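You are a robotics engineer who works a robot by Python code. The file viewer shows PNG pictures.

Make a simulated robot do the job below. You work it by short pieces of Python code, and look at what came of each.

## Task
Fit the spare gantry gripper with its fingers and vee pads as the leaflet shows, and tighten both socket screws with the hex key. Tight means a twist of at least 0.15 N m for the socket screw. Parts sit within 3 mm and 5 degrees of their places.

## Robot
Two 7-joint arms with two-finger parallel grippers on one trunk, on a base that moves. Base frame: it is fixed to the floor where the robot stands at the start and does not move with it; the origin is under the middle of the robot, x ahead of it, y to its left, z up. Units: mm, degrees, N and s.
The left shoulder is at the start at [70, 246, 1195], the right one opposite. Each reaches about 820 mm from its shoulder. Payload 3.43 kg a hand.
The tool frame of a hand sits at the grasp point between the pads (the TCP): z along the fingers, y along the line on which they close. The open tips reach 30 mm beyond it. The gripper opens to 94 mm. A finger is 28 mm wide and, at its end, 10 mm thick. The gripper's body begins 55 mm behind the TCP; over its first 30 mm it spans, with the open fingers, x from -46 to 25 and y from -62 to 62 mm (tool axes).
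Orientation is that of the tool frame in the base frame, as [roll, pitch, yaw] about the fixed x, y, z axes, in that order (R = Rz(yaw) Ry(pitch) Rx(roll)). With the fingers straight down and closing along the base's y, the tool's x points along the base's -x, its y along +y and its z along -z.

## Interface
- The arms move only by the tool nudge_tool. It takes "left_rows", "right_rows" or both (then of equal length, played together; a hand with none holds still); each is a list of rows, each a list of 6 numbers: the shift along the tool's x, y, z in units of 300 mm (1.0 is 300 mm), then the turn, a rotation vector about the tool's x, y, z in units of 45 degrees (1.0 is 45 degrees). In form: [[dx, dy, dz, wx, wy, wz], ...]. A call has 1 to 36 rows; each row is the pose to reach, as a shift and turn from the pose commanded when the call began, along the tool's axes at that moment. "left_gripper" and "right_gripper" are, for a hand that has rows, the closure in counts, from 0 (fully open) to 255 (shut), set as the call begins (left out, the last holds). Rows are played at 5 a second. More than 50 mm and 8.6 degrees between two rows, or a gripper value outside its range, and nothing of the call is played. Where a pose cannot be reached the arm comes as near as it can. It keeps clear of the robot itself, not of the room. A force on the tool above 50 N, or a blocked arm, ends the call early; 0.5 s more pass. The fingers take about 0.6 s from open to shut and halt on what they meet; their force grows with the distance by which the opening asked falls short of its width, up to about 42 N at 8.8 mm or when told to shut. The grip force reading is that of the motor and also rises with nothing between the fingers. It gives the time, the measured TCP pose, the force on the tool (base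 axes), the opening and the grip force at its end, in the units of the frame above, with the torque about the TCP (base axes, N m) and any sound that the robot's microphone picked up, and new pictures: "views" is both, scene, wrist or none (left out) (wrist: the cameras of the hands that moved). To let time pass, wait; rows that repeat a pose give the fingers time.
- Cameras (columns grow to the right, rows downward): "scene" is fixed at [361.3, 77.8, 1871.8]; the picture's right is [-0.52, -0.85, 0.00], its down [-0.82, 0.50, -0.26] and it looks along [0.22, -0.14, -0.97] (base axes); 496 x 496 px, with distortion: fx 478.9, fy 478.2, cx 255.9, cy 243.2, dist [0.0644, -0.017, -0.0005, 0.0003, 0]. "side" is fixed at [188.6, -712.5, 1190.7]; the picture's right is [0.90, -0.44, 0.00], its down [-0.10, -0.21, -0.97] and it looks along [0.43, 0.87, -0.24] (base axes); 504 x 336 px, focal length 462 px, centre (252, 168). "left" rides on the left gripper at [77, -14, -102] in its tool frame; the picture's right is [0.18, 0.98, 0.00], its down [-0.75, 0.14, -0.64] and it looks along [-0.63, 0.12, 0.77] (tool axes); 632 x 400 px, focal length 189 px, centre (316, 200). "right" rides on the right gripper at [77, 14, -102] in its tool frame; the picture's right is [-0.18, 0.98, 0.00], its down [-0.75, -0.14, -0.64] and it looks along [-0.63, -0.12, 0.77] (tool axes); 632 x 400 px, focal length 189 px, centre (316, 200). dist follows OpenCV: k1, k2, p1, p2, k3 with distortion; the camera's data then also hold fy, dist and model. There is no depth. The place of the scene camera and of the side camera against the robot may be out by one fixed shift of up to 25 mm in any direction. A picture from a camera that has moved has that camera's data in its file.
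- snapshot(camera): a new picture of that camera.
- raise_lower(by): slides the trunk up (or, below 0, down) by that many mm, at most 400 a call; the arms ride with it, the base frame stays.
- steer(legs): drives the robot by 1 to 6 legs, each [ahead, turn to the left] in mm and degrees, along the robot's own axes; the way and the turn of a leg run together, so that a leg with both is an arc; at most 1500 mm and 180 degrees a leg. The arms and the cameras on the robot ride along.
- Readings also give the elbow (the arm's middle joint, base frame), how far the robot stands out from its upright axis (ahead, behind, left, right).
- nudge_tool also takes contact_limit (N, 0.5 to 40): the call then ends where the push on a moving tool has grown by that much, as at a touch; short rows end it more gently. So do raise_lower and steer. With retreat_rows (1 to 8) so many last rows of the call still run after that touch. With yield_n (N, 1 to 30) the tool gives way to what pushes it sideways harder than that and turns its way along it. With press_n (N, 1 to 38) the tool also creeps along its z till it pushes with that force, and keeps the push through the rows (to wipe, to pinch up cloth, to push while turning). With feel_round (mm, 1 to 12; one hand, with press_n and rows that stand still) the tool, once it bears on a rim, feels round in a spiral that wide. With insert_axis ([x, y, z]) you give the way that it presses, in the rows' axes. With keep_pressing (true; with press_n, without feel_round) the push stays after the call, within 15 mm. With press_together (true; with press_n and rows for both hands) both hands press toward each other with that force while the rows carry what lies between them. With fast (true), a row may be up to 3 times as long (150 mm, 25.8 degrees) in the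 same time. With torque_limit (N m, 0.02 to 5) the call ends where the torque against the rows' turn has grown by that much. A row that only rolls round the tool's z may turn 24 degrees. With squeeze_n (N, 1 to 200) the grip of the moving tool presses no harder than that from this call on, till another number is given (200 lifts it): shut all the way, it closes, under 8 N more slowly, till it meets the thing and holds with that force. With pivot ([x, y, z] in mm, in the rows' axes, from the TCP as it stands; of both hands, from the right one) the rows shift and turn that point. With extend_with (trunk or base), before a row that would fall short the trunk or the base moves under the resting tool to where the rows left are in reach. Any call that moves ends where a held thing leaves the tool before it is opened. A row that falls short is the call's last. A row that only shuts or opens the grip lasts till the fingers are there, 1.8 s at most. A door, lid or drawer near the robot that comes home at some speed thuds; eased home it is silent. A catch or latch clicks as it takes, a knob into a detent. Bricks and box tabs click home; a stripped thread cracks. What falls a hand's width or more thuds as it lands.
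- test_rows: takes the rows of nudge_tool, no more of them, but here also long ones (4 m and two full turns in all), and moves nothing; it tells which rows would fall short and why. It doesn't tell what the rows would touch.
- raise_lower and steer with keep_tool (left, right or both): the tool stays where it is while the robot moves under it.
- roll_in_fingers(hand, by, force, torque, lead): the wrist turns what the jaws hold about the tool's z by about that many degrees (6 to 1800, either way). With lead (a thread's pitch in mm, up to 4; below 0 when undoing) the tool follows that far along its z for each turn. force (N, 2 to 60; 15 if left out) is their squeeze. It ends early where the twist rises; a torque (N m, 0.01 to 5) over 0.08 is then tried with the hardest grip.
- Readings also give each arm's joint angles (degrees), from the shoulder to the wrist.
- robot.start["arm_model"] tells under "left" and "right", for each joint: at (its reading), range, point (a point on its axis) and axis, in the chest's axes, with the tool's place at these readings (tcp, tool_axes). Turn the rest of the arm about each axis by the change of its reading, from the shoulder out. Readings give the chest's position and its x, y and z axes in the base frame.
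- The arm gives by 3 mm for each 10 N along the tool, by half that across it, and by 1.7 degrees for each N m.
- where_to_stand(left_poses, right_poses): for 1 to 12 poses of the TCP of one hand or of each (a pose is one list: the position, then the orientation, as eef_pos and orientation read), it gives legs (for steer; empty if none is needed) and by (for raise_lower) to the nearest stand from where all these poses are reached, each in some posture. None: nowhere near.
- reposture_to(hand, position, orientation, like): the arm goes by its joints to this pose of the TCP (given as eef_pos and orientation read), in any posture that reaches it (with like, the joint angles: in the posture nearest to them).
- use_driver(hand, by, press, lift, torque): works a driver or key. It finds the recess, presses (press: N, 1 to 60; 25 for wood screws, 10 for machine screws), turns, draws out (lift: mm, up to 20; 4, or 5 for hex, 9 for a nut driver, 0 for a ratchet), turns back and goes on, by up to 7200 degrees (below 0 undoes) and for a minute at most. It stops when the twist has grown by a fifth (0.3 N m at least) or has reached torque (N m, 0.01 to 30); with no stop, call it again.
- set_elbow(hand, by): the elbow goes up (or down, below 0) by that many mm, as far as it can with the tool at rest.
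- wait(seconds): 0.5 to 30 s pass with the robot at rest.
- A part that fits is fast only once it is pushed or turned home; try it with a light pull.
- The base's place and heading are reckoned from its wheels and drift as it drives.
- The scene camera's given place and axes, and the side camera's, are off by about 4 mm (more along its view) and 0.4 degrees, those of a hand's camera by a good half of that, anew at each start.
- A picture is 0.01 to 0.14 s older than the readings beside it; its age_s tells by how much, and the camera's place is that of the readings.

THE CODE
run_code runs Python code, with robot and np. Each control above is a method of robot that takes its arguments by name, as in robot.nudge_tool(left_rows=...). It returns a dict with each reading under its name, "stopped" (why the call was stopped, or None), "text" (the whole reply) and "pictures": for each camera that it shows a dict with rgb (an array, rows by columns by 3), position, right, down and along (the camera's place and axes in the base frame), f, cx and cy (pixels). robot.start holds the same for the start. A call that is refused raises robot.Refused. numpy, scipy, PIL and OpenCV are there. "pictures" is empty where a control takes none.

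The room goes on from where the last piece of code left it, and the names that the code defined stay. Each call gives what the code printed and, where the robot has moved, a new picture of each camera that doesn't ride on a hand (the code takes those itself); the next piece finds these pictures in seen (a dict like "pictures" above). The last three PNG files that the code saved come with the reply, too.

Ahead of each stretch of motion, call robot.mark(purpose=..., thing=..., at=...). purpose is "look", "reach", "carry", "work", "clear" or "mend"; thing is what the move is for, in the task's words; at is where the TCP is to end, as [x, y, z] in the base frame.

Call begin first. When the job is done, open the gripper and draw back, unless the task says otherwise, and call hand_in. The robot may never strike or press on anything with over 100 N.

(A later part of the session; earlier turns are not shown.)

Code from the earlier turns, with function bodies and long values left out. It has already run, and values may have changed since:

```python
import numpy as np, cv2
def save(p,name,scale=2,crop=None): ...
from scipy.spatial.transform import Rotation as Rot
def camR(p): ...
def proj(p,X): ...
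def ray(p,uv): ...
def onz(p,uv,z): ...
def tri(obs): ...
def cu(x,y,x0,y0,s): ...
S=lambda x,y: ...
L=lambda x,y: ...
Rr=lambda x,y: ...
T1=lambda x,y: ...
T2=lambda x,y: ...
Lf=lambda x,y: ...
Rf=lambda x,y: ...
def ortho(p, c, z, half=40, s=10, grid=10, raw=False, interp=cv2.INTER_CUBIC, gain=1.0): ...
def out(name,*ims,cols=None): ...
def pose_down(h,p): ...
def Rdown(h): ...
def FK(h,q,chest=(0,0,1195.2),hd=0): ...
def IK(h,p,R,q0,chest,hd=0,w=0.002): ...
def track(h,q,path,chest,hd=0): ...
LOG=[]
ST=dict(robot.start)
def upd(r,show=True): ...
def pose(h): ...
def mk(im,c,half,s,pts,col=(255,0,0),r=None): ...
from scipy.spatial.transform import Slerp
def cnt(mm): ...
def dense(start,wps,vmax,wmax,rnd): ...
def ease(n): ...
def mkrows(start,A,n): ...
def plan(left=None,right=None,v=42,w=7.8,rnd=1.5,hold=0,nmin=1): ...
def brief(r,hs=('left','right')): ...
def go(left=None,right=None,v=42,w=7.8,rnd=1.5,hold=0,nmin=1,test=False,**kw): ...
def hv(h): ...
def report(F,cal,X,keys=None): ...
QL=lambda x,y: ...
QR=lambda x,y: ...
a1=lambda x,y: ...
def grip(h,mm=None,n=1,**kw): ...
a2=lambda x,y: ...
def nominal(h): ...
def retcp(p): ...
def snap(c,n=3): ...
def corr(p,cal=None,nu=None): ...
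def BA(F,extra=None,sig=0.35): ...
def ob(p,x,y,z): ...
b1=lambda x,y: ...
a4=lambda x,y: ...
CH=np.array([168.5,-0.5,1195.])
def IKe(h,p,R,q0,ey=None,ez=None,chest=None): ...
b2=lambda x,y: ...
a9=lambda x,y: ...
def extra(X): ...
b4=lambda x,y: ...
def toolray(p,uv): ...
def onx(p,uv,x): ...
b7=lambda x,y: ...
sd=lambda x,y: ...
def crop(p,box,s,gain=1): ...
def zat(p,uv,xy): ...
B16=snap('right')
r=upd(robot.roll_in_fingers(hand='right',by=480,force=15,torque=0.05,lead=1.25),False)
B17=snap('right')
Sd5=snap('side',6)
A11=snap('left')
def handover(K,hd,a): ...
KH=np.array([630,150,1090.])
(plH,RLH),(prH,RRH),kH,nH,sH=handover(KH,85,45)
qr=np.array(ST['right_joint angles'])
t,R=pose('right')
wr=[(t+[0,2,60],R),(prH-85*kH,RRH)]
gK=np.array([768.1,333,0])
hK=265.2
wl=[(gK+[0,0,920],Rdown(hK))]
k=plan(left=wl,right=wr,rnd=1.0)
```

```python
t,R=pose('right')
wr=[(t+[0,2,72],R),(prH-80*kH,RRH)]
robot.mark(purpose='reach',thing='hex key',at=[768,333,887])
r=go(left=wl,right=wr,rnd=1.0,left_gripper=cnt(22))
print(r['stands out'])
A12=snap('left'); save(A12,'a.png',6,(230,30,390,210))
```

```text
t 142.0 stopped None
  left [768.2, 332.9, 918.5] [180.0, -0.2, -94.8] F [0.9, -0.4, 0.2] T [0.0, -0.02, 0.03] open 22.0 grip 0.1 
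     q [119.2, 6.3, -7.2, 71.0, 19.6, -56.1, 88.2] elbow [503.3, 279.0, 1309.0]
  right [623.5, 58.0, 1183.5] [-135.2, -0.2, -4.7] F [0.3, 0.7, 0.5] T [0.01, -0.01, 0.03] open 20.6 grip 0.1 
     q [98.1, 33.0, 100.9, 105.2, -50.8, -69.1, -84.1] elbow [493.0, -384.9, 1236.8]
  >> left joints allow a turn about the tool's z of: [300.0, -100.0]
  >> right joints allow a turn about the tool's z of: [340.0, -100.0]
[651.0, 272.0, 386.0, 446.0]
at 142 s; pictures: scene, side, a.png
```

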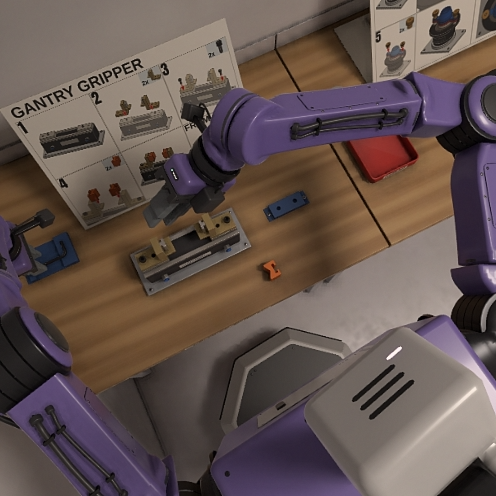

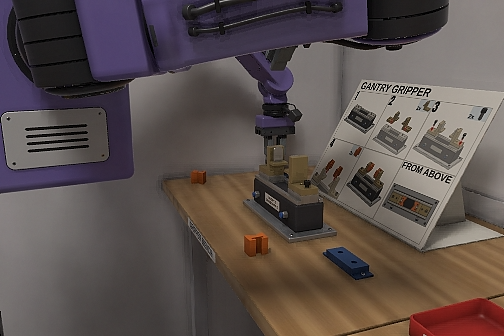

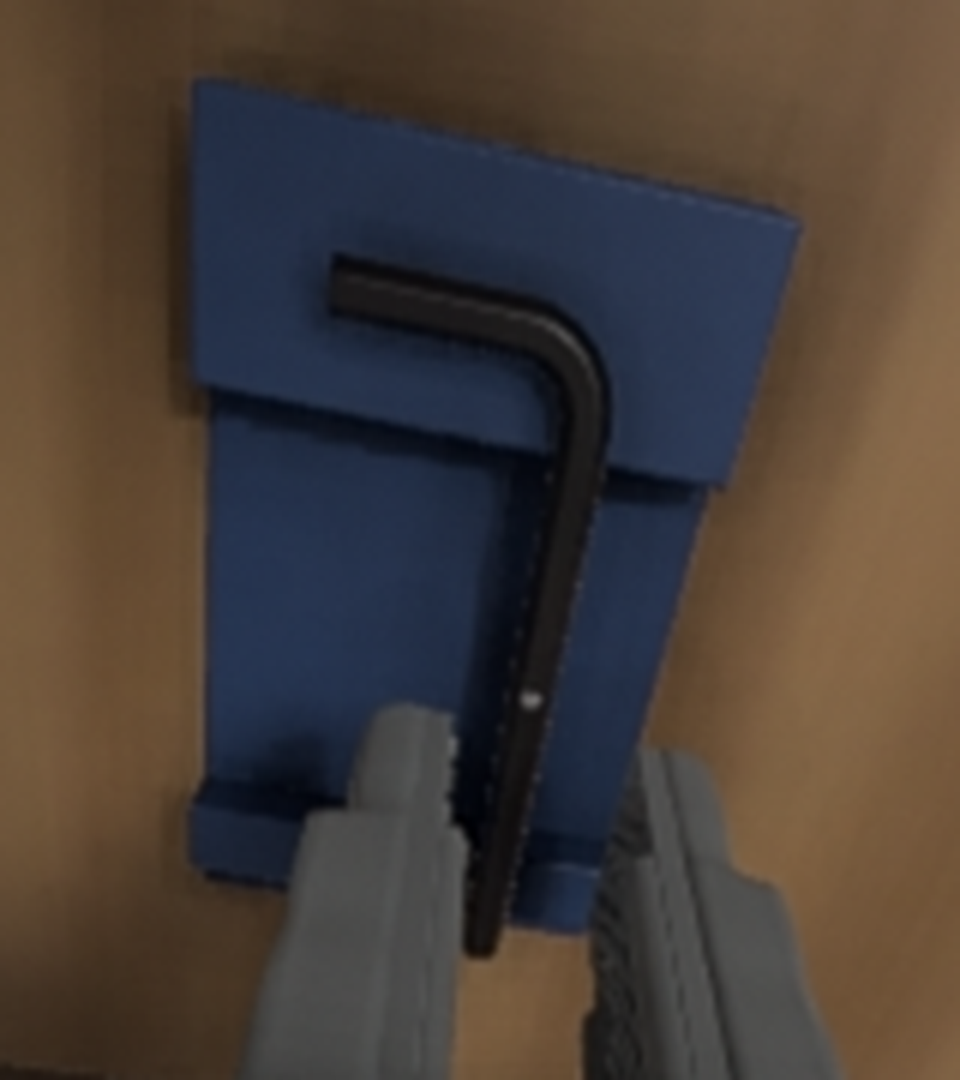

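```python
a12=lambda x,y:(A12,cu(x,y,230,30,6)); a11=lambda x,y:(A11,cu(x,y,260,40,8))
K_={'c1':[a12(195,79),a11(182,76),T1(535,174)],'c2':[a12(802,223),a11(660,179)],'c3':[a12(195,381),a11(173,322),T1(418,229)],'c4':[a12(723,487),a11(612,411)],
'b1':[a12(192,802),a11(151,715),T1(202,320)],'b1floor':[a12(207,778),a11(160,702)],'dot':[a12(531,699),a11(449,599),T1(365,427)],'short':[a12(331,289),a11(288,247),T1(487,250)],'tip':[a12(479,957),a11(407,862),T1(190,507),Rr(1112,524)]}
for k,o in K_.items(): print(k,*tri([(corr(p),uv) for p,uv in o]))
out('a.png',ortho(A12,(785,320),864,(35,65),14,gain=2))
```

```text
c1 [812.36 259.15 857.45] [[0.0, -0.2], [-0.1, 0.2], [-0.1, 0.2]]
c2 [742.11 265.18 858.92] [[0.0, -0.4], [-0.1, 0.7]]
c3 [814.21 289.04 859.77] [[0.2, 0.2], [-0.2, 0.1], [0.7, -0.7]]
c4 [744.12 295.9  854.38] [[0.1, -0.1], [-0.2, 0.2]]
b1 [819.61 349.33 860.09] [[0.1, 0.1], [-0.1, -0.4], [-0.2, 0.1]]
b1floor [820.04 351.85 847.27] [[0.1, 0.1], [-0.2, -0.1]]
dot [768.09 323.06 868.34] [[-0.0, 0.0], [0.0, 0.0], [0.1, -0.0]]
short [796.27 276.61 866.18] [[0.1, 0.3], [-0.2, -0.4], [0.1, -0.0]]
tip [771.87 370.37 866.91] [[0.0, 0.0], [-0.1, -0.2], [0.0, 0.3], [0.1, 0.2]]
at 142 s; pictures: a.png
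```

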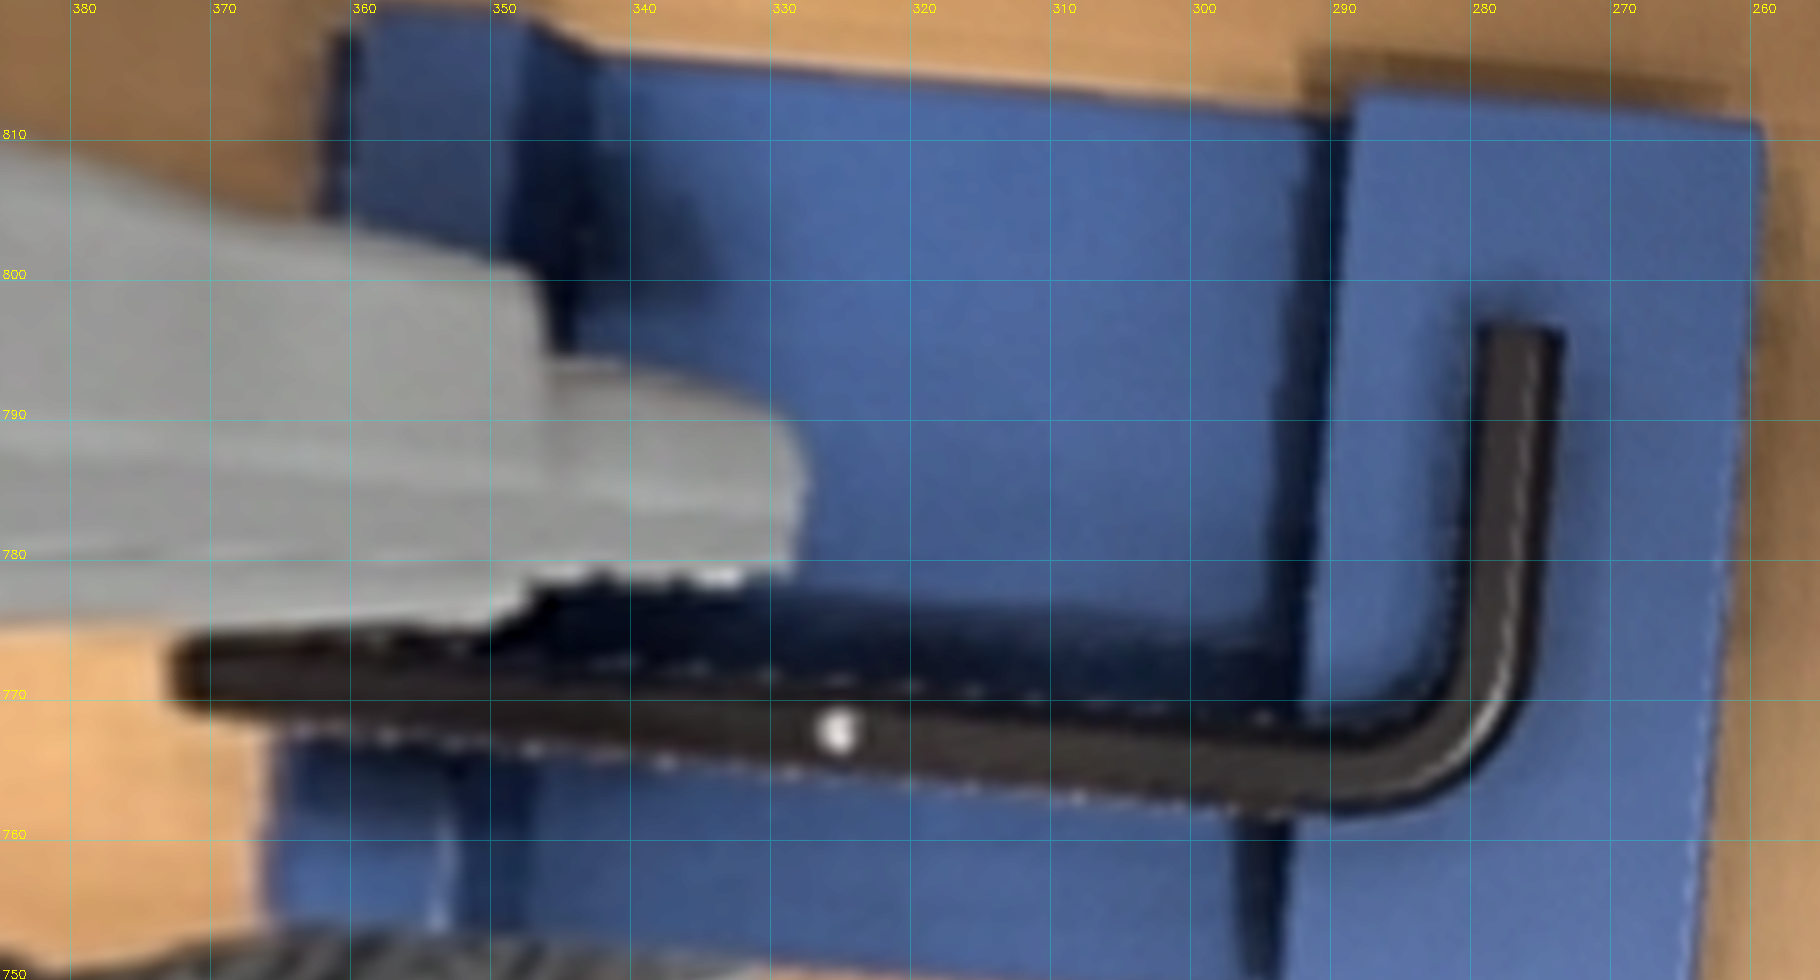

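```python
gK=np.array([768.5,333.5,0])
r=go(left=[(gK+[0,0,886.5],Rdown(hK))],v=10)
A13=snap('left')
r=grip('left'); A14=snap('left')
out('a.png',crop(A13,(230,40,390,220),5,1.5),crop(A14,(230,40,390,220),5,1.5))
```

```text
t 143.6 stopped None
  left [769.3, 333.3, 886.7] [-179.8, 0.2, -94.7] F [-0.2, 0.0, -0.1] T [0.01, 0.01, 0.0] open 22.0 grip 0.0 
     q [114.7, 6.2, -7.0, 68.8, 19.1, -53.1, 87.3] elbow [512.8, 279.1, 1292.7]
  >> left joints allow a turn about the tool's z of: [300.0, -100.0]
t 144.2 stopped None
  left [769.5, 333.0, 886.3] [-179.8, 0.2, -94.7] F [0.6, -1.2, 0.1] T [0.0, -0.01, -0.02] open 5.6 grip 41.7 
     q [114.7, 6.3, -7.1, 69.0, 19.1, -53.0, 87.1] elbow [512.8, 279.1, 1292.7]
  >> left joints allow a turn about the tool's z of: [300.0, -100.0]
at 144 s; pictures: scene, side, a.png
```

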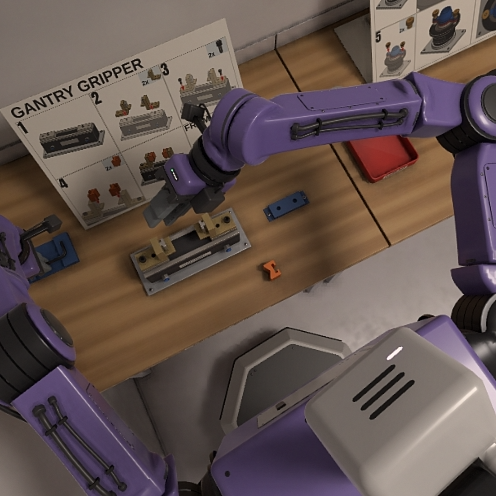

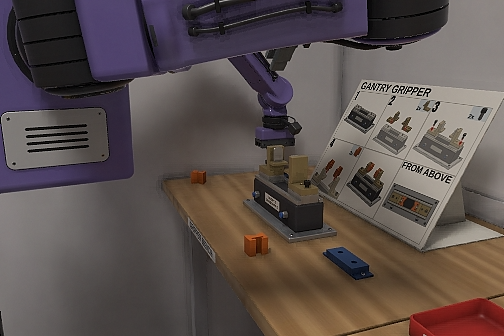

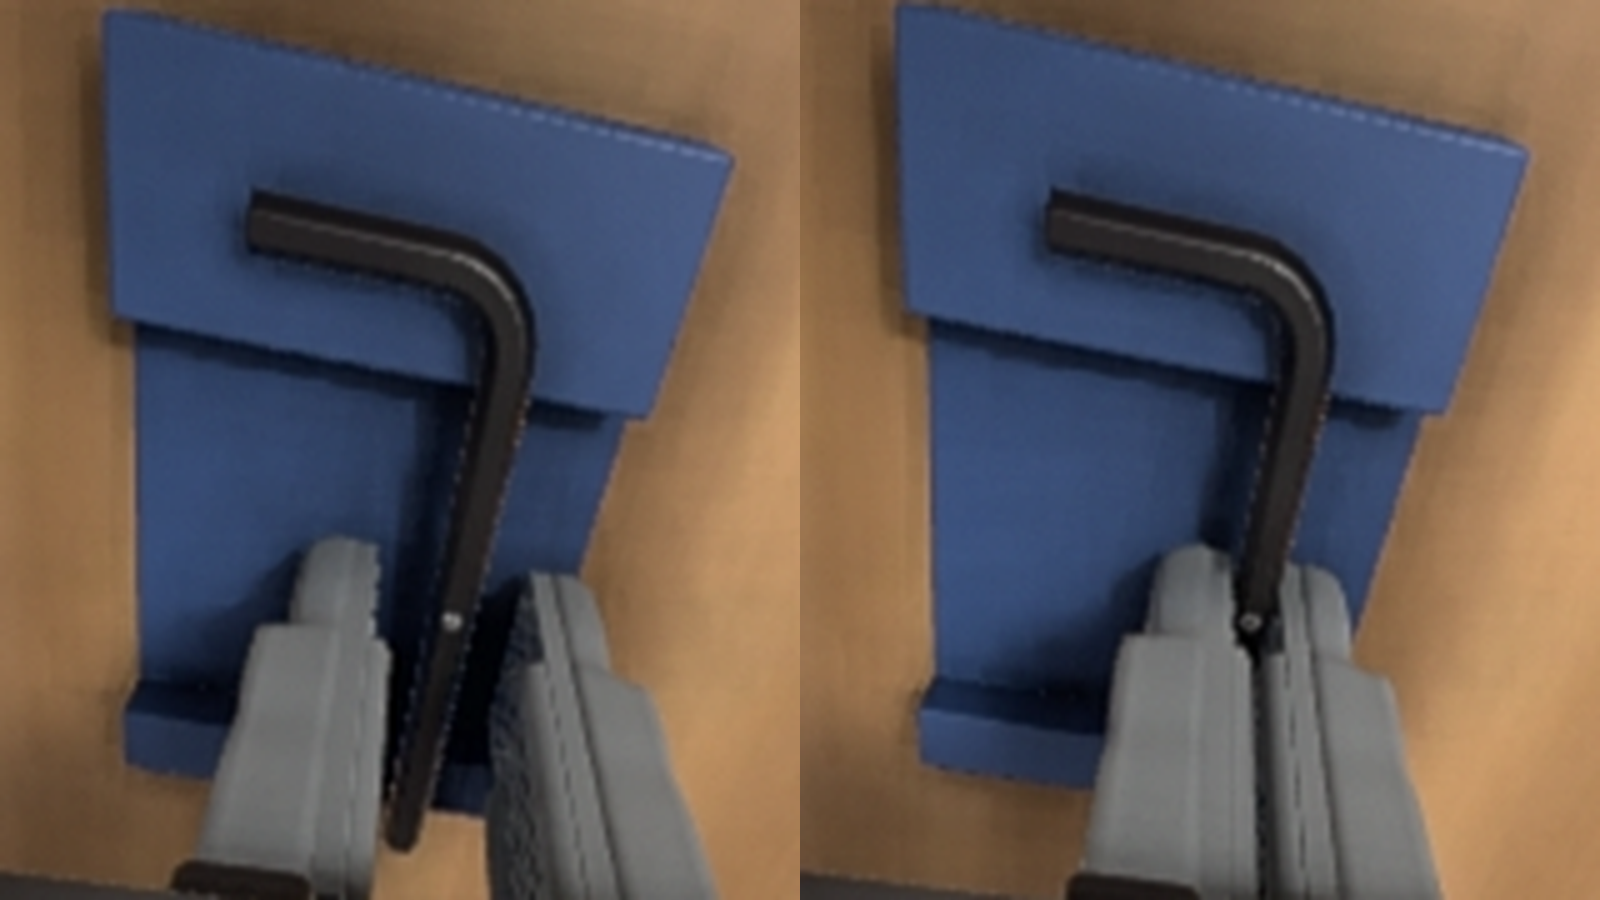

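```python
t,R=pose('left'); KEY0=(t.copy(),R.copy())
cornerL=R.T@(np.array([764.4,279.1,863])-t); tipL=R.T@(np.array([772.1,371.5,863])-t); shortL=R.T@(np.array([796.7,276.3,863])-t); print(cornerL,tipL,shortL)
wl=[(t+[0,0,50],R),(np.array([700,265,1070.]),Slerp([0,1],Rot.from_matrix([R,RLH]))(0.45).as_matrix()),(plH,RLH)]
q=track('left',np.array(ST['left_joint angles']),wl,CH)
go(left=wl,test=True)
```

```text
[54.22  0.75 23.11] [-38.5    0.65  23.43] [ 54.36 -31.67  23.22]
left [770. 333. 936.] err 0.0 q [121.   6.  -8.  71.  20. -58.  89.] elbow [ 500.  279. 1319.]
left [ 700.  265. 1070.] err 0.0 q [147.  14.  -1.  92.  29. -70.  91.] elbow [ 414.  318. 1415.]
left [ 632.  168. 1108.] err 0.0 q [157.  26.   7. 109.  40. -67.  87.] elbow [ 369.  371. 1423.]
11 every row is in reach
at 144 s; pictures: scene, side
```

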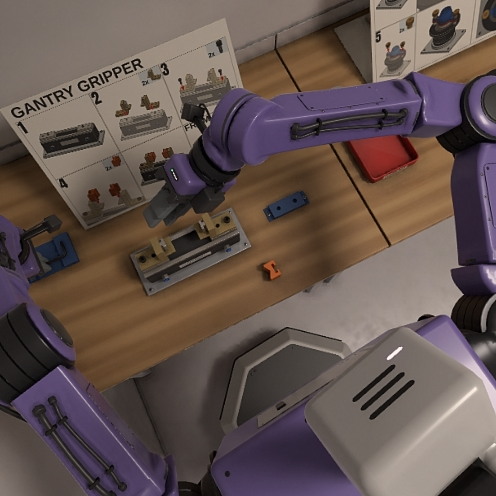

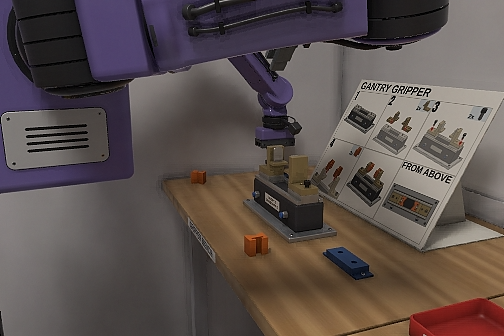

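```python
qH=IKe('left',plH,RLH,np.array([140,15,10,100,50,-70,80.]),ey=285)[0]
q0=np.array([121,6,-8,71,20,-58,89.])
for u_ in np.linspace(0,1,6):
    t_,R_,pts=FK('left',q0+(qH-q0)*u_,CH); print('keytip',(t_+R_@tipL).round(),'corner',(t_+R_@cornerL).round(),'cam',(t_+R_@[90,-14,-102]).round(),'elb',pts[3].round())
def rpy(R): return [float(x) for x in Rot.from_matrix(R).as_euler('xyz',degrees=True)]
robot.mark(purpose='carry',thing='hex key',at=[float(x) for x in plH.round()])
r=go(left=[(t+[0,0,40],R)],v=25)
r=upd(robot.reposture_to(hand='left',position=plH.tolist(),orientation=rpy(RLH),like=[float(x) for x in qH]),False); brief(r); print(r['stands out'])
A15=snap('left');B18=snap('right')
out('a.png',crop(A15,(200,20,440,240),4,1.3),crop(B18,(200,20,440,240),4,1.3))
```

```text
keytip [773. 377. 913.] corner [765. 284. 912.] cam [ 777.  247. 1037.] elb [ 500.  280. 1318.]
keytip [746. 340. 937.] corner [741. 248. 951.] cam [ 757.  230. 1080.] elb [ 482.  281. 1350.]
keytip [719. 300. 965.] corner [715. 211. 994.] cam [ 734.  214. 1123.] elb [ 461.  282. 1379.]
keytip [691. 258. 996.] corner [ 687.  176. 1038.] cam [ 708.  199. 1165.] elb [ 436.  283. 1405.]
keytip [ 662.  217. 1029.] corner [ 658.  143. 1084.] cam [ 679.  185. 1206.] elb [ 409.  284. 1428.]
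keytip [ 632.  178. 1064.] corner [ 626.  113. 1130.] cam [ 646.  175. 1243.] elb [ 378.  285. 1447.]
t 145.5 stopped None
  left [769.3, 333.0, 926.3] [-179.8, 0.2, -94.7] F [0.3, -0.1, -0.2] T [-0.01, 0.07, -0.03] open 5.6 grip 42.0 
     q [120.3, 5.9, -7.7, 71.7, 19.6, -56.4, 88.4] elbow [507.5, 280.9, 1314.6]
  >> left joints allow a turn about the tool's z of: [300.0, -100.0]
t 147.4 stopped None
  left [632.4, 167.4, 1107.2] [179.7, -45.1, -94.8] F [0.7, -0.2, -0.3] T [0.03, 0.0, -0.02] open 5.6 grip 42.1 
     q [157.0, 7.3, -5.0, 109.2, 65.7, -78.2, 75.1] elbow [379.2, 285.2, 1450.3]
  right [623.4, 58.0, 1183.3] [-135.2, -0.1, -4.7] F [-0.2, 0.0, 0.5] T [0.01, 0.01, 0.01] open 20.6 grip 0.0 
     q [98.2, 32.9, 100.9, 105.1, -50.7, -69.2, -84.0] elbow [494.3, -380.2, 1234.4]
[551.0, 272.0, 353.0, 445.0]
at 147 s; pictures: scene, side, a.png
```

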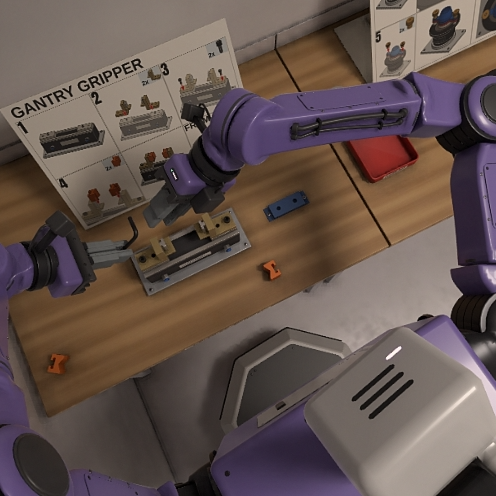

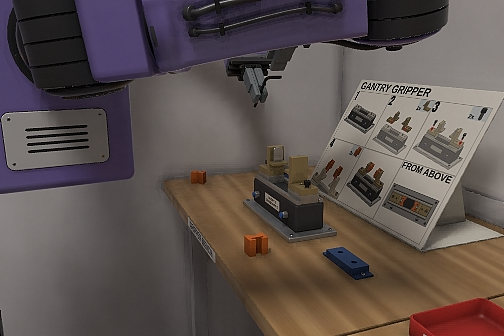

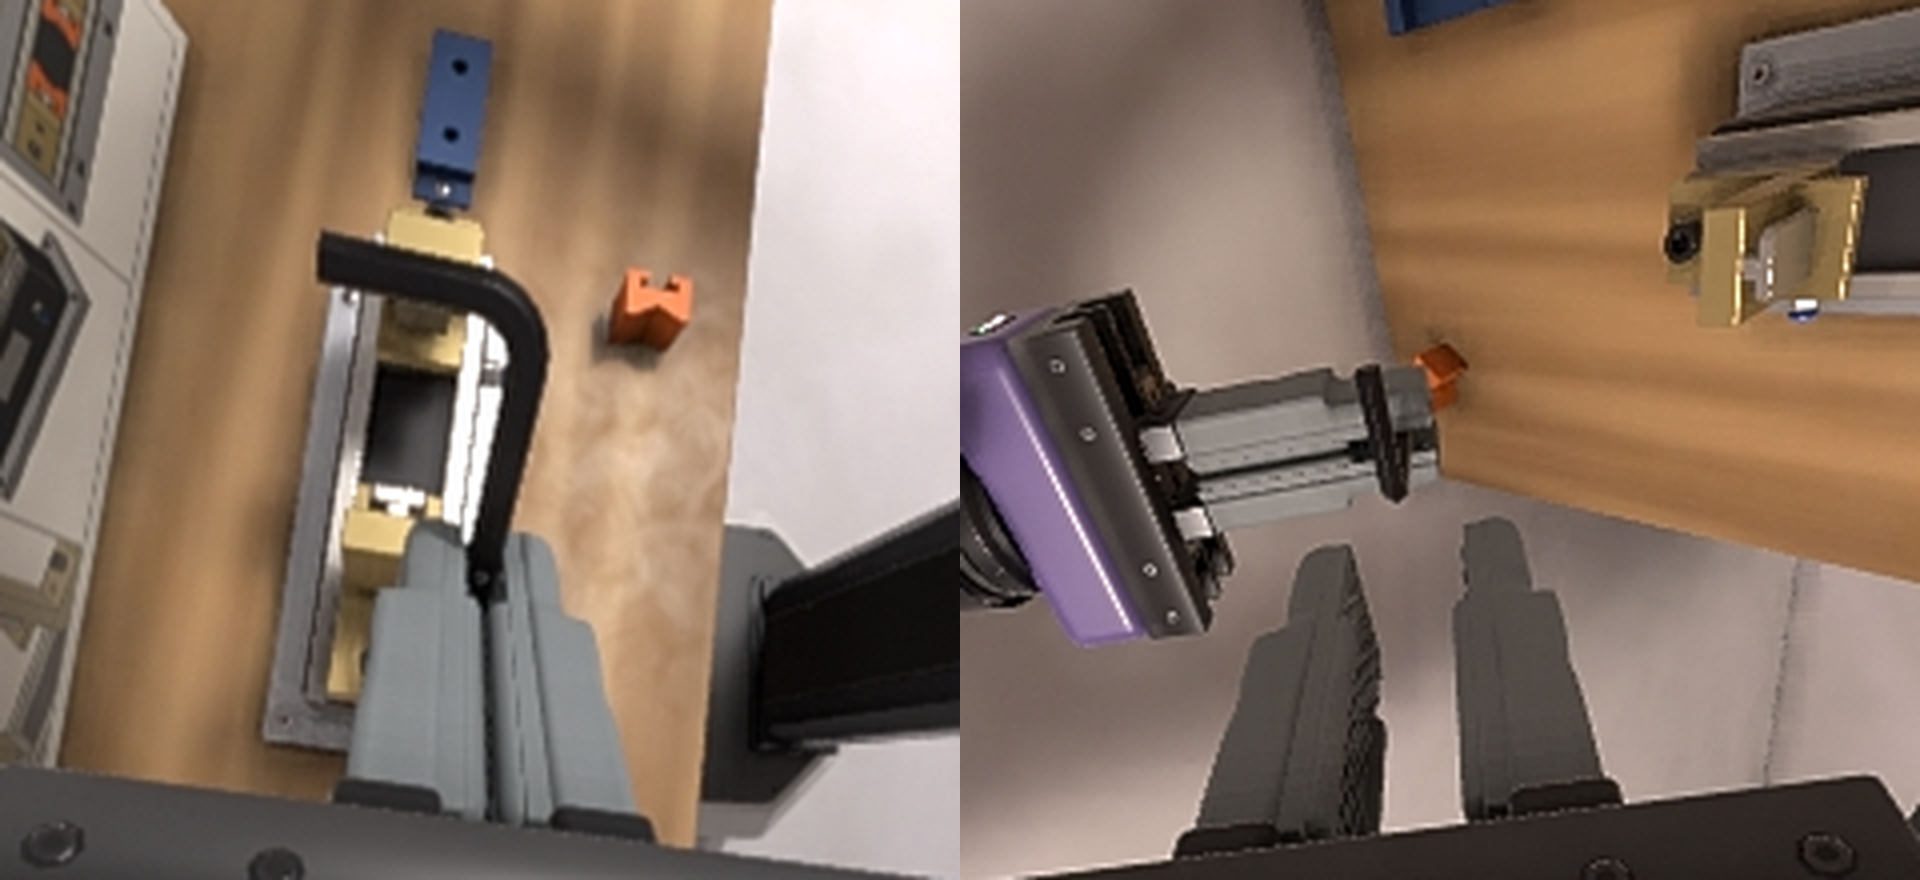

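```python
def draw(p,pts,box,s,gain=1.3,col=(255,0,0),lines=True):
    im=np.ascontiguousarray(crop(p,box,s,gain)); uv=(proj(corr(p),pts)-box[:2])*s
    for i,u in enumerate(uv):
        cv2.circle(im,(int(u[0]),int(u[1])),3,col,-1)
        if lines and i: cv2.line(im,tuple(int(x) for x in uv[i-1]),tuple(int(x) for x in u),col,1,cv2.LINE_AA)
    return im
t,R=pose('left')
cornerL=np.array([54.2,0,23.3]);tipL=np.array([-38.5,0,23.3]);shortL=np.array([54.3,-32.4,23.3])
KW=np.array([t+R@shortL,t+R@cornerL,t+R@tipL]); print(KW)
Sc=snap('scene');Sd=snap('side')
out('a.png',draw(B18,KW,(280,95,340,165),12),draw(A15,KW,(260,60,360,200),6),draw(Sc,KW,(90,200,160,270),12),draw(Sd,KW,(225,50,295,120),12),cols=2)
```

```text
[[ 659.97  109.94 1129.1 ]
 [ 627.7   112.84 1129.15]
 [ 633.17  178.04 1063.48]]
at 147 s; pictures: a.png
```

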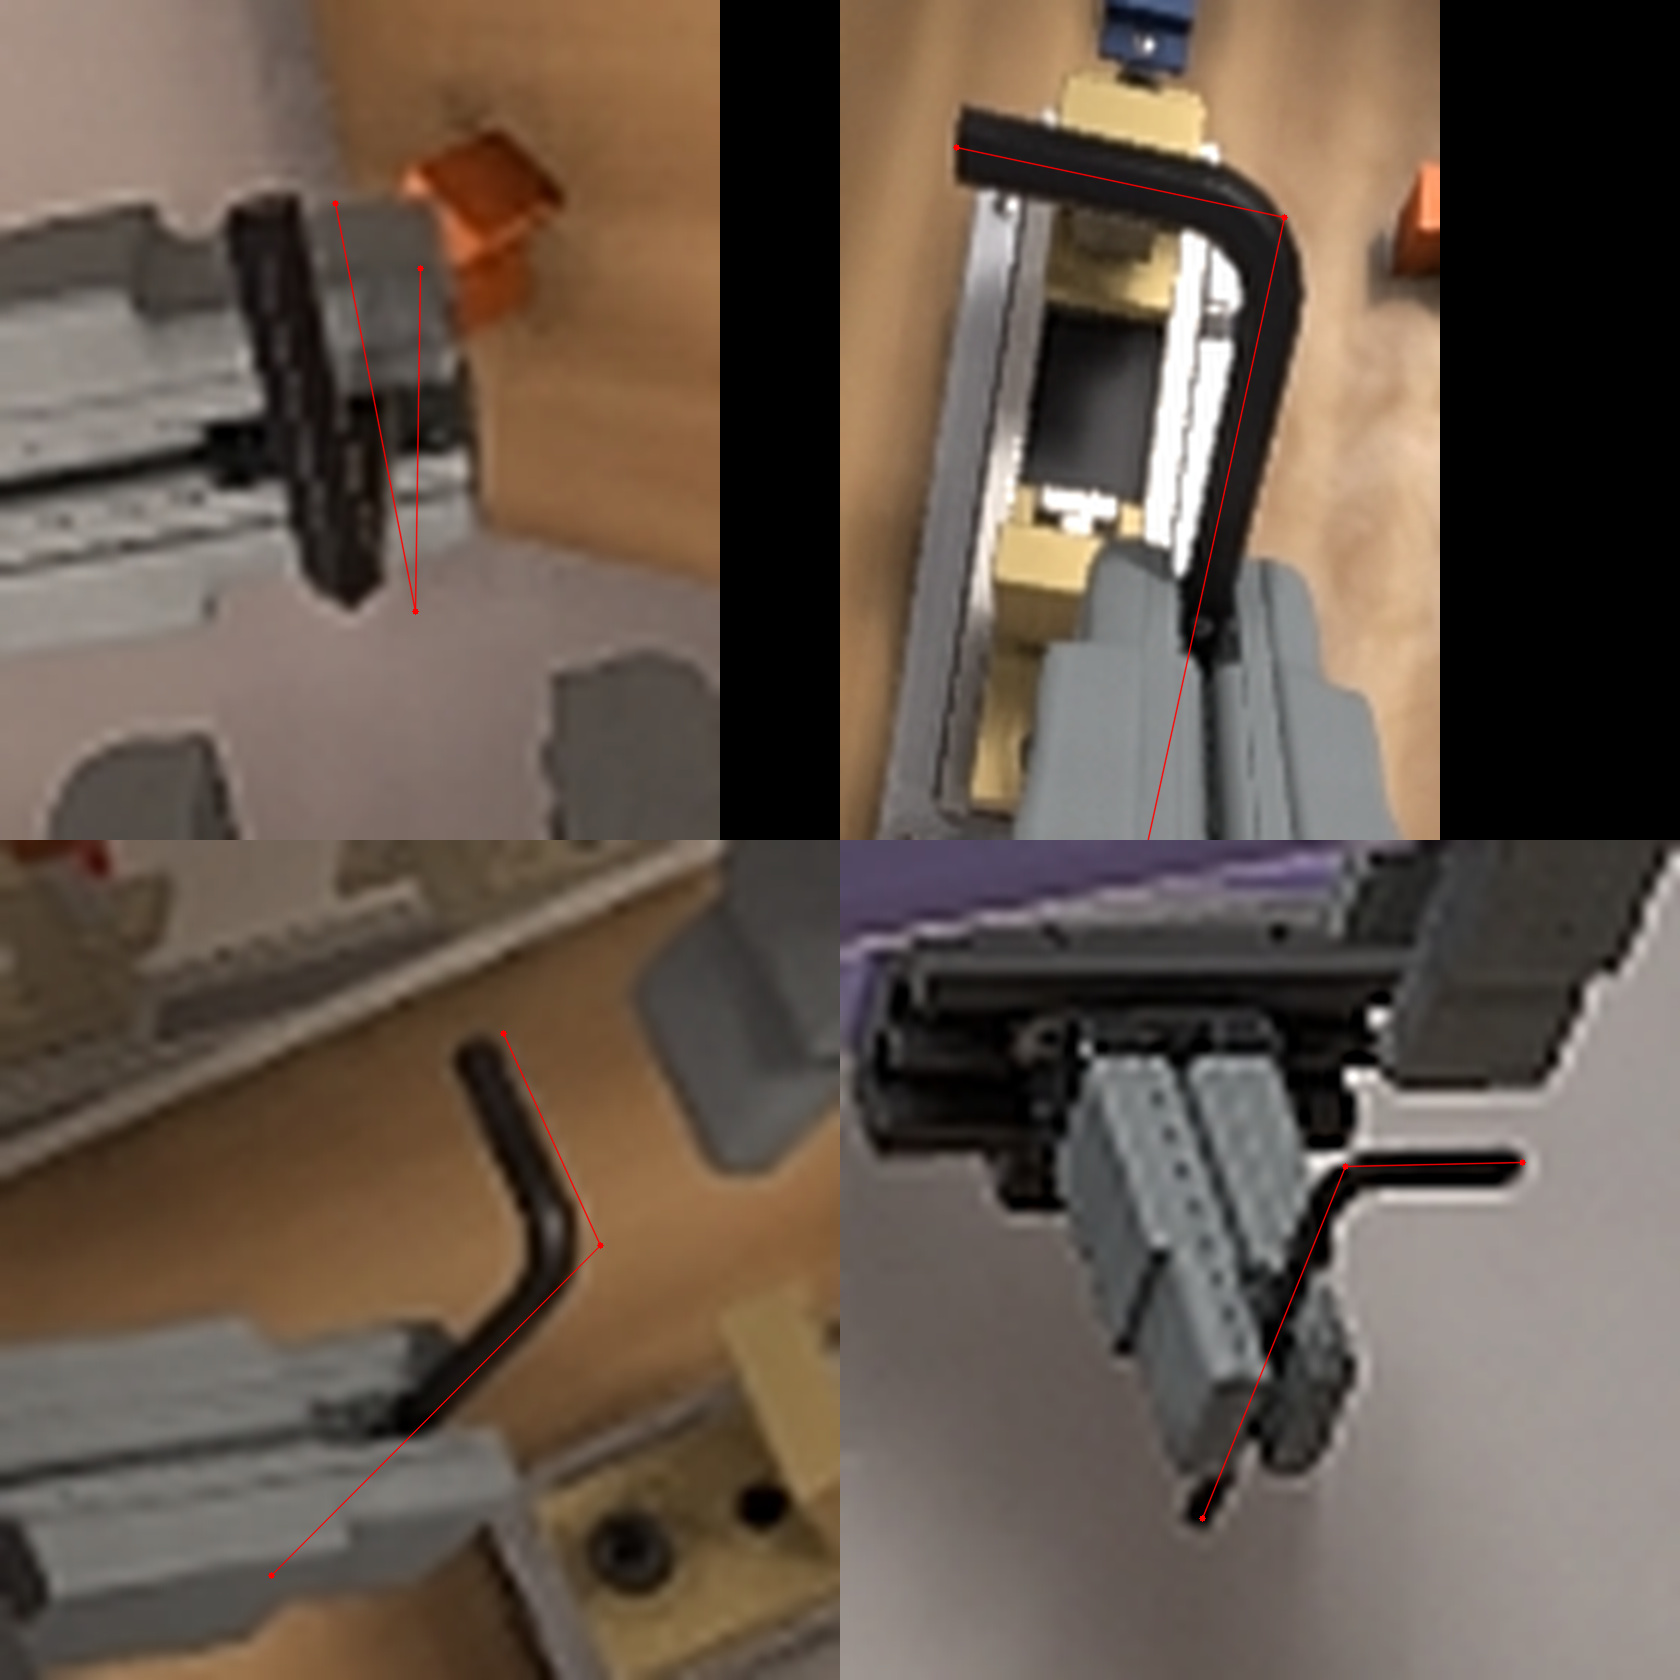

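```python
sh=tri([(corr(B18),cu(265,205,280,95,12)),(corr(A15),cu(957-840,146,260,60,6))]); print('short R+L',sh, R.T@(sh[0]-t))
sh2=tri([(corr(B18),cu(265,205,280,95,12)),(corr(A15),cu(957-840,146,260,60,6)),(corr(Sc),cu(475,1040-840,90,200,12)),(corr(Sd),cu(1522-840,1166-840,225,50,12))]); print('all',sh2,R.T@(sh2[0]-t))
for zt in (23.3,20,18):
    o,d=toolray(A15,cu(957-840,146,260,60,6)); o2,d2=toolray(A15,cu(1287-840,218,260,60,6)); print(zt,o+d*(zt-o[2])/d[2],o2+d2*(zt-o2[2])/d2[2])
```

```text
short R+L (array([ 660.06,  112.79, 1133.1 ]), [[0.6, 1.4], [-1.0, 0.2]]) [ 55.13 -32.23  18.45]
all (array([ 660.11,  112.57, 1132.5 ]), [[1.2, 1.1], [-1.0, 0.5], [0.3, -0.5], [-0.5, -2.1]]) [ 54.85 -32.3   19.03]
23.3 [ 54.44 -32.37  23.3 ] [54.17  0.22 23.3 ]
20 [ 55.03 -31.91  20.  ] [54.76 -0.18 20.  ]
18 [ 55.38 -31.63  18.  ] [55.12 -0.42 18.  ]
at 147 s; pictures: none, as the robot has not moved
```

```python
t,R=pose('left')
cornerL=np.array([55.0,-0.2,18.7])
kk=-R[:,0]; ss=-R[:,1]; RRk=np.stack([ss,np.cross(kk,ss),kk],1); CW=t+R@cornerL
prK=CW+2*kk; print(prK,rpy(RRk))
robot.mark(purpose='reach',thing='hex key',at=[float(x) for x in prK.round()])
r=go(right=[(prK-15*kk,RRk)],v=20)
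B19=snap('right');A16=snap('left')
tr,Rr_=pose('right'); print(Rr_.T@(CW-tr))
KW=np.array([CW+32.2*ss,CW,CW+92.7*kk])
out('a.png',draw(B19,KW,(270,90,360,220),8),draw(A16,KW,(230,10,390,200),5))
```

```text
[ 628.26  116.91 1131.54] [-135.10039269847414, 0.21176098571578902, -5.012502918907566]
t 149.0 stopped None
  right [627.7, 104.7, 1141.9] [-135.0, 0.4, -5.1] F [-0.8, 0.5, -0.8] T [0.04, 0.0, -0.02] open 20.6 grip 0.1 
     q [95.1, 25.0, 97.5, 101.1, -58.8, -63.4, -82.8] elbow [512.3, -345.8, 1223.9]
  >> right joints allow a turn about the tool's z of: [340.0, -100.0]
[-0.46 -1.31 13.96]
at 149 s; pictures: scene, side, a.png
```

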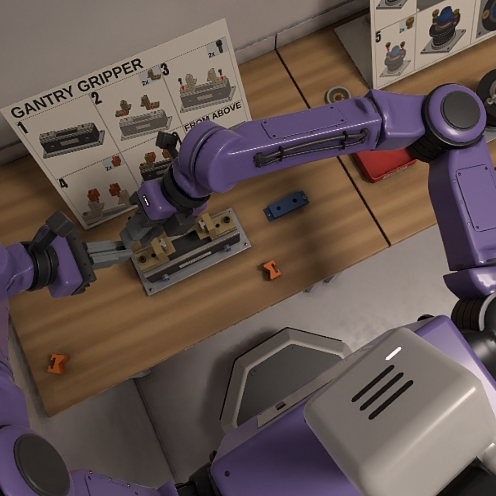

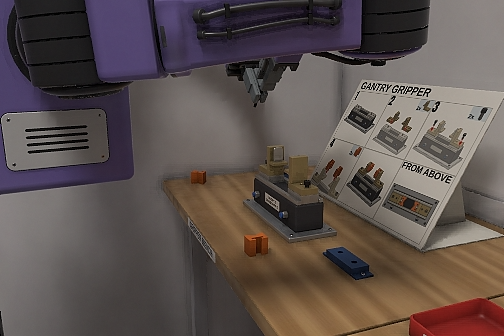

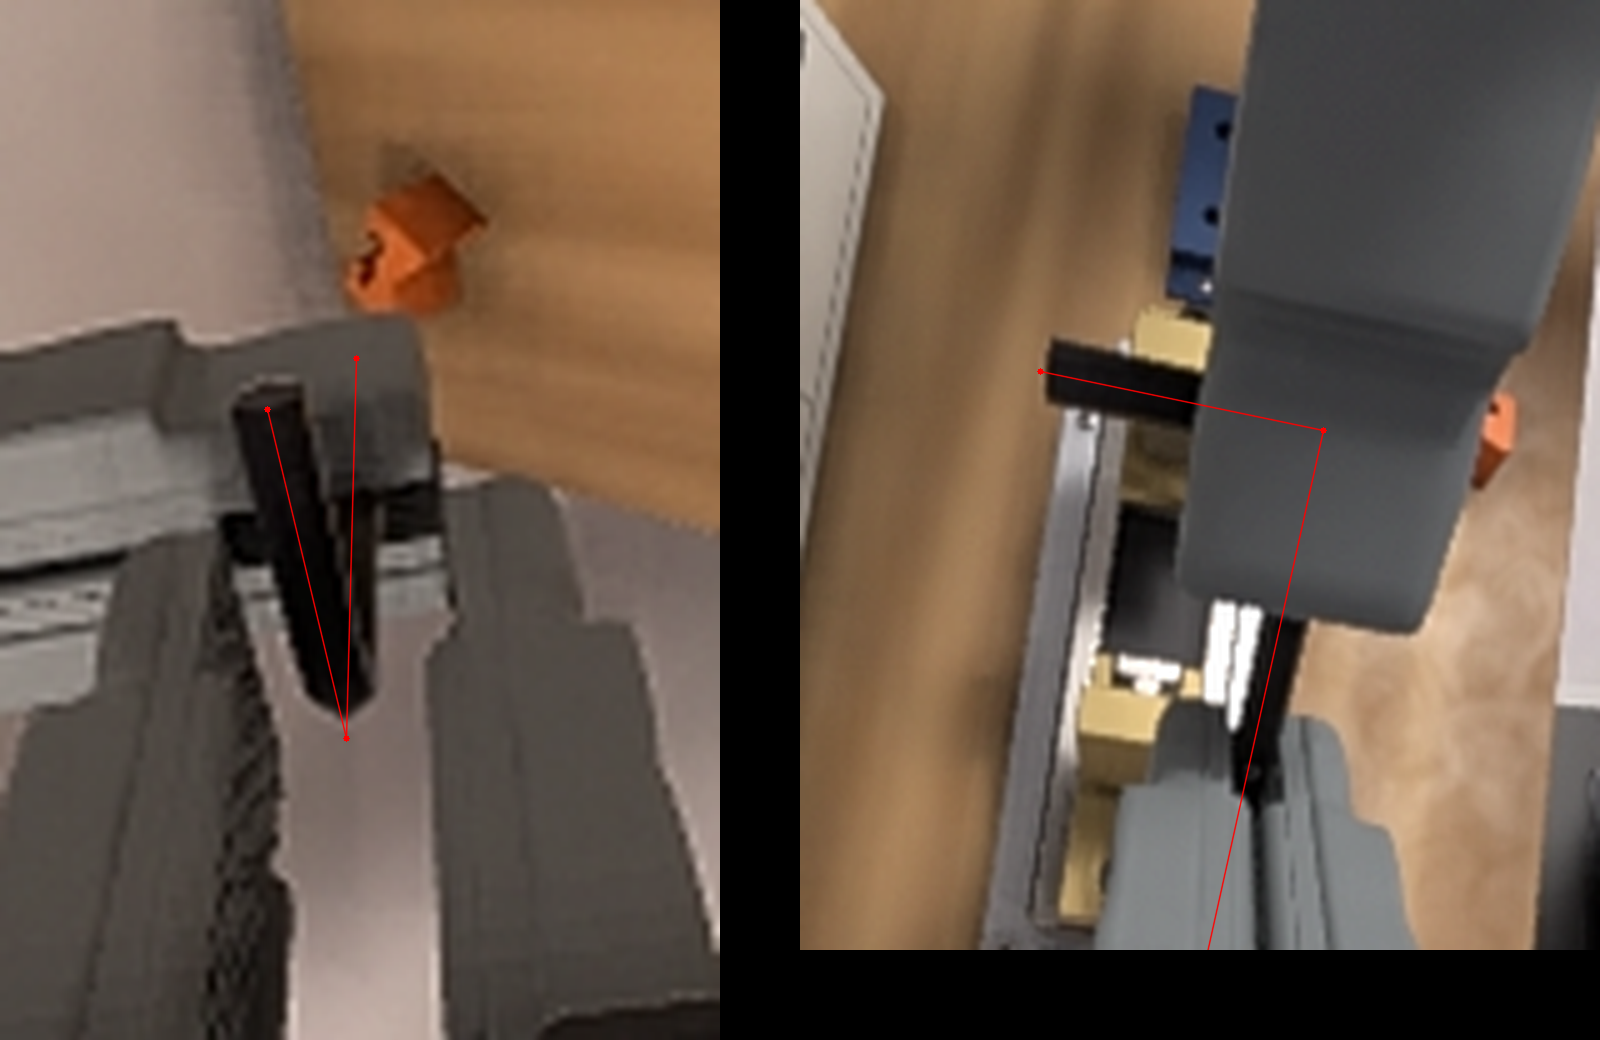

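```python
t,R=pose('left'); tr,Rr_=pose('right')
box=[tr+Rr_@np.array([x,y,z]) for x,y,z in [(14,-20.3,3),(14,-20.3,30),(-14,-20.3,30),(-14,-20.3,3)]]
print(R.T@(tr-t),R.T@Rr_[:,1])
out('a.png',draw(A16,np.array(box),(280,50,390,160),9))
```

```text
[69.13 -0.75 20.05] [-0.    0.01  1.  ]
at 149 s; pictures: a.png
```

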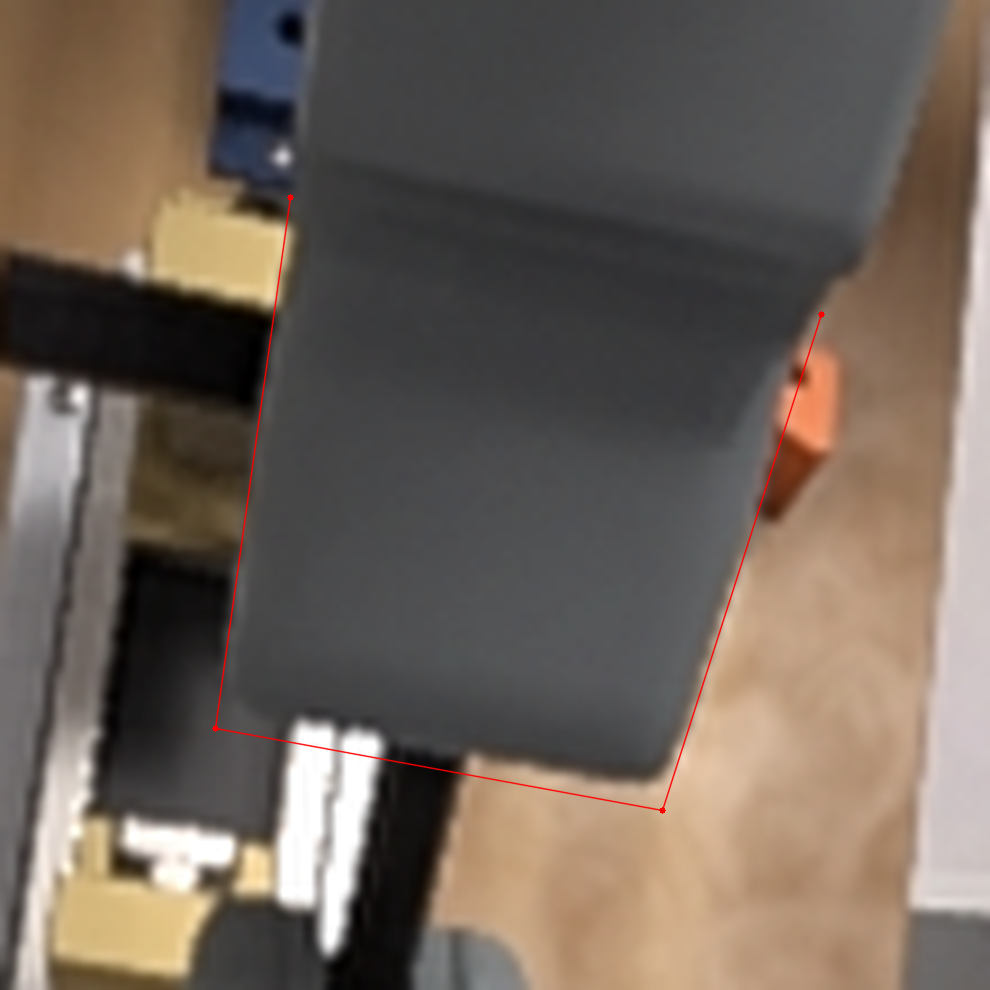

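```python
CW=t+R@cornerL; prK=CW+3*kk
r=go(right=[(prK,RRk)],v=8)
tr,Rr_=pose('right'); t,R=pose('left'); CW=t+R@cornerL; print(Rr_.T@(CW-tr),Rr_.T@(-R[:,0]),Rr_.T@(-R[:,1]))
```

```text
t 150.2 stopped None
  right [626.8, 118.9, 1130.2] [-135.2, -0.1, -5.0] F [0.7, 0.0, -0.3] T [-0.01, 0.03, -0.02] open 20.6 grip 0.1 
     q [94.8, 22.8, 96.2, 99.9, -61.0, -61.7, -82.6] elbow [516.1, -332.2, 1219.0]
  >> right joints allow a turn about the tool's z of: [340.0, -100.0]
[ 1.62  0.38 -4.12] [-0. -0.  1.] [1. 0. 0.]
at 150 s; pictures: scene, side
```

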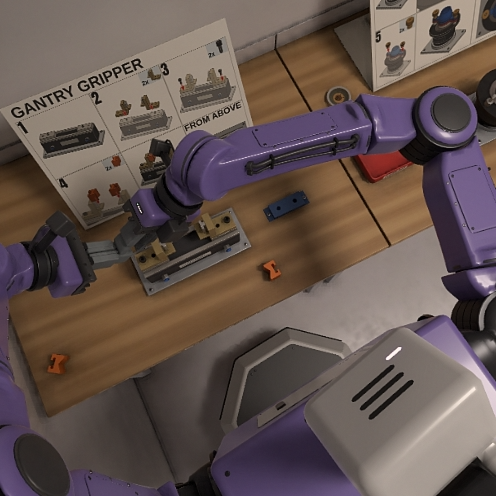

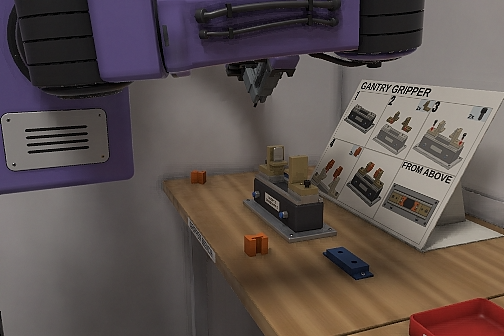

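```python
r=go(right=[(tr+Rr_@[1.4,0.3,0],Rr_)],v=3)
tr,Rr_=pose('right'); t,R=pose('left'); CW=t+R@cornerL; e=Rr_.T@(CW-tr); print(e)
if abs(e[0])<0.7 and abs(e[1])<1.0:
    r=grip('right',squeeze_n=200); brief(r,['left'])
    B20=snap('right');A17=snap('left'); out('a.png',crop(B20,(270,90,360,220),8,1.5),crop(A17,(230,10,390,200),5,1.3))
```

```text
t 150.9 stopped None
  right [627.8, 118.1, 1129.3] [-135.1, 0.0, -5.0] F [0.5, 0.5, 0.9] T [-0.02, 0.02, 0.02] open 20.6 grip 0.1 
     q [94.7, 22.9, 96.2, 99.8, -60.9, -61.7, -82.8] elbow [514.5, -331.9, 1219.7]
  >> right joints allow a turn about the tool's z of: [340.0, -100.0]
[ 0.46 -0.69 -4.34]
t 151.5 stopped None
  right [628.9, 117.8, 1130.7] [-135.2, 0.1, -5.0] F [0.6, -0.5, -0.8] T [-0.02, 0.0, -0.04] open 9.0 grip 42.2 
     q [94.8, 22.8, 96.2, 99.7, -60.8, -61.8, -82.9] elbow [515.1, -334.3, 1220.6]
  >> right joints allow a turn about the tool's z of: [340.0, -100.0]
t 151.5 stopped None
  left [632.3, 167.6, 1107.4] [179.7, -45.1, -94.8] F [0.6, 0.4, -0.1] T [-0.01, -0.04, 0.01] open 5.6 grip 41.9 
     q [157.0, 7.3, -5.0, 109.2, 65.7, -78.2, 75.2] elbow [382.3, 282.9, 1446.0]
  >> right joints allow a turn about the tool's z of: [340.0, -100.0]
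at 152 s; pictures: scene, side, a.png
```

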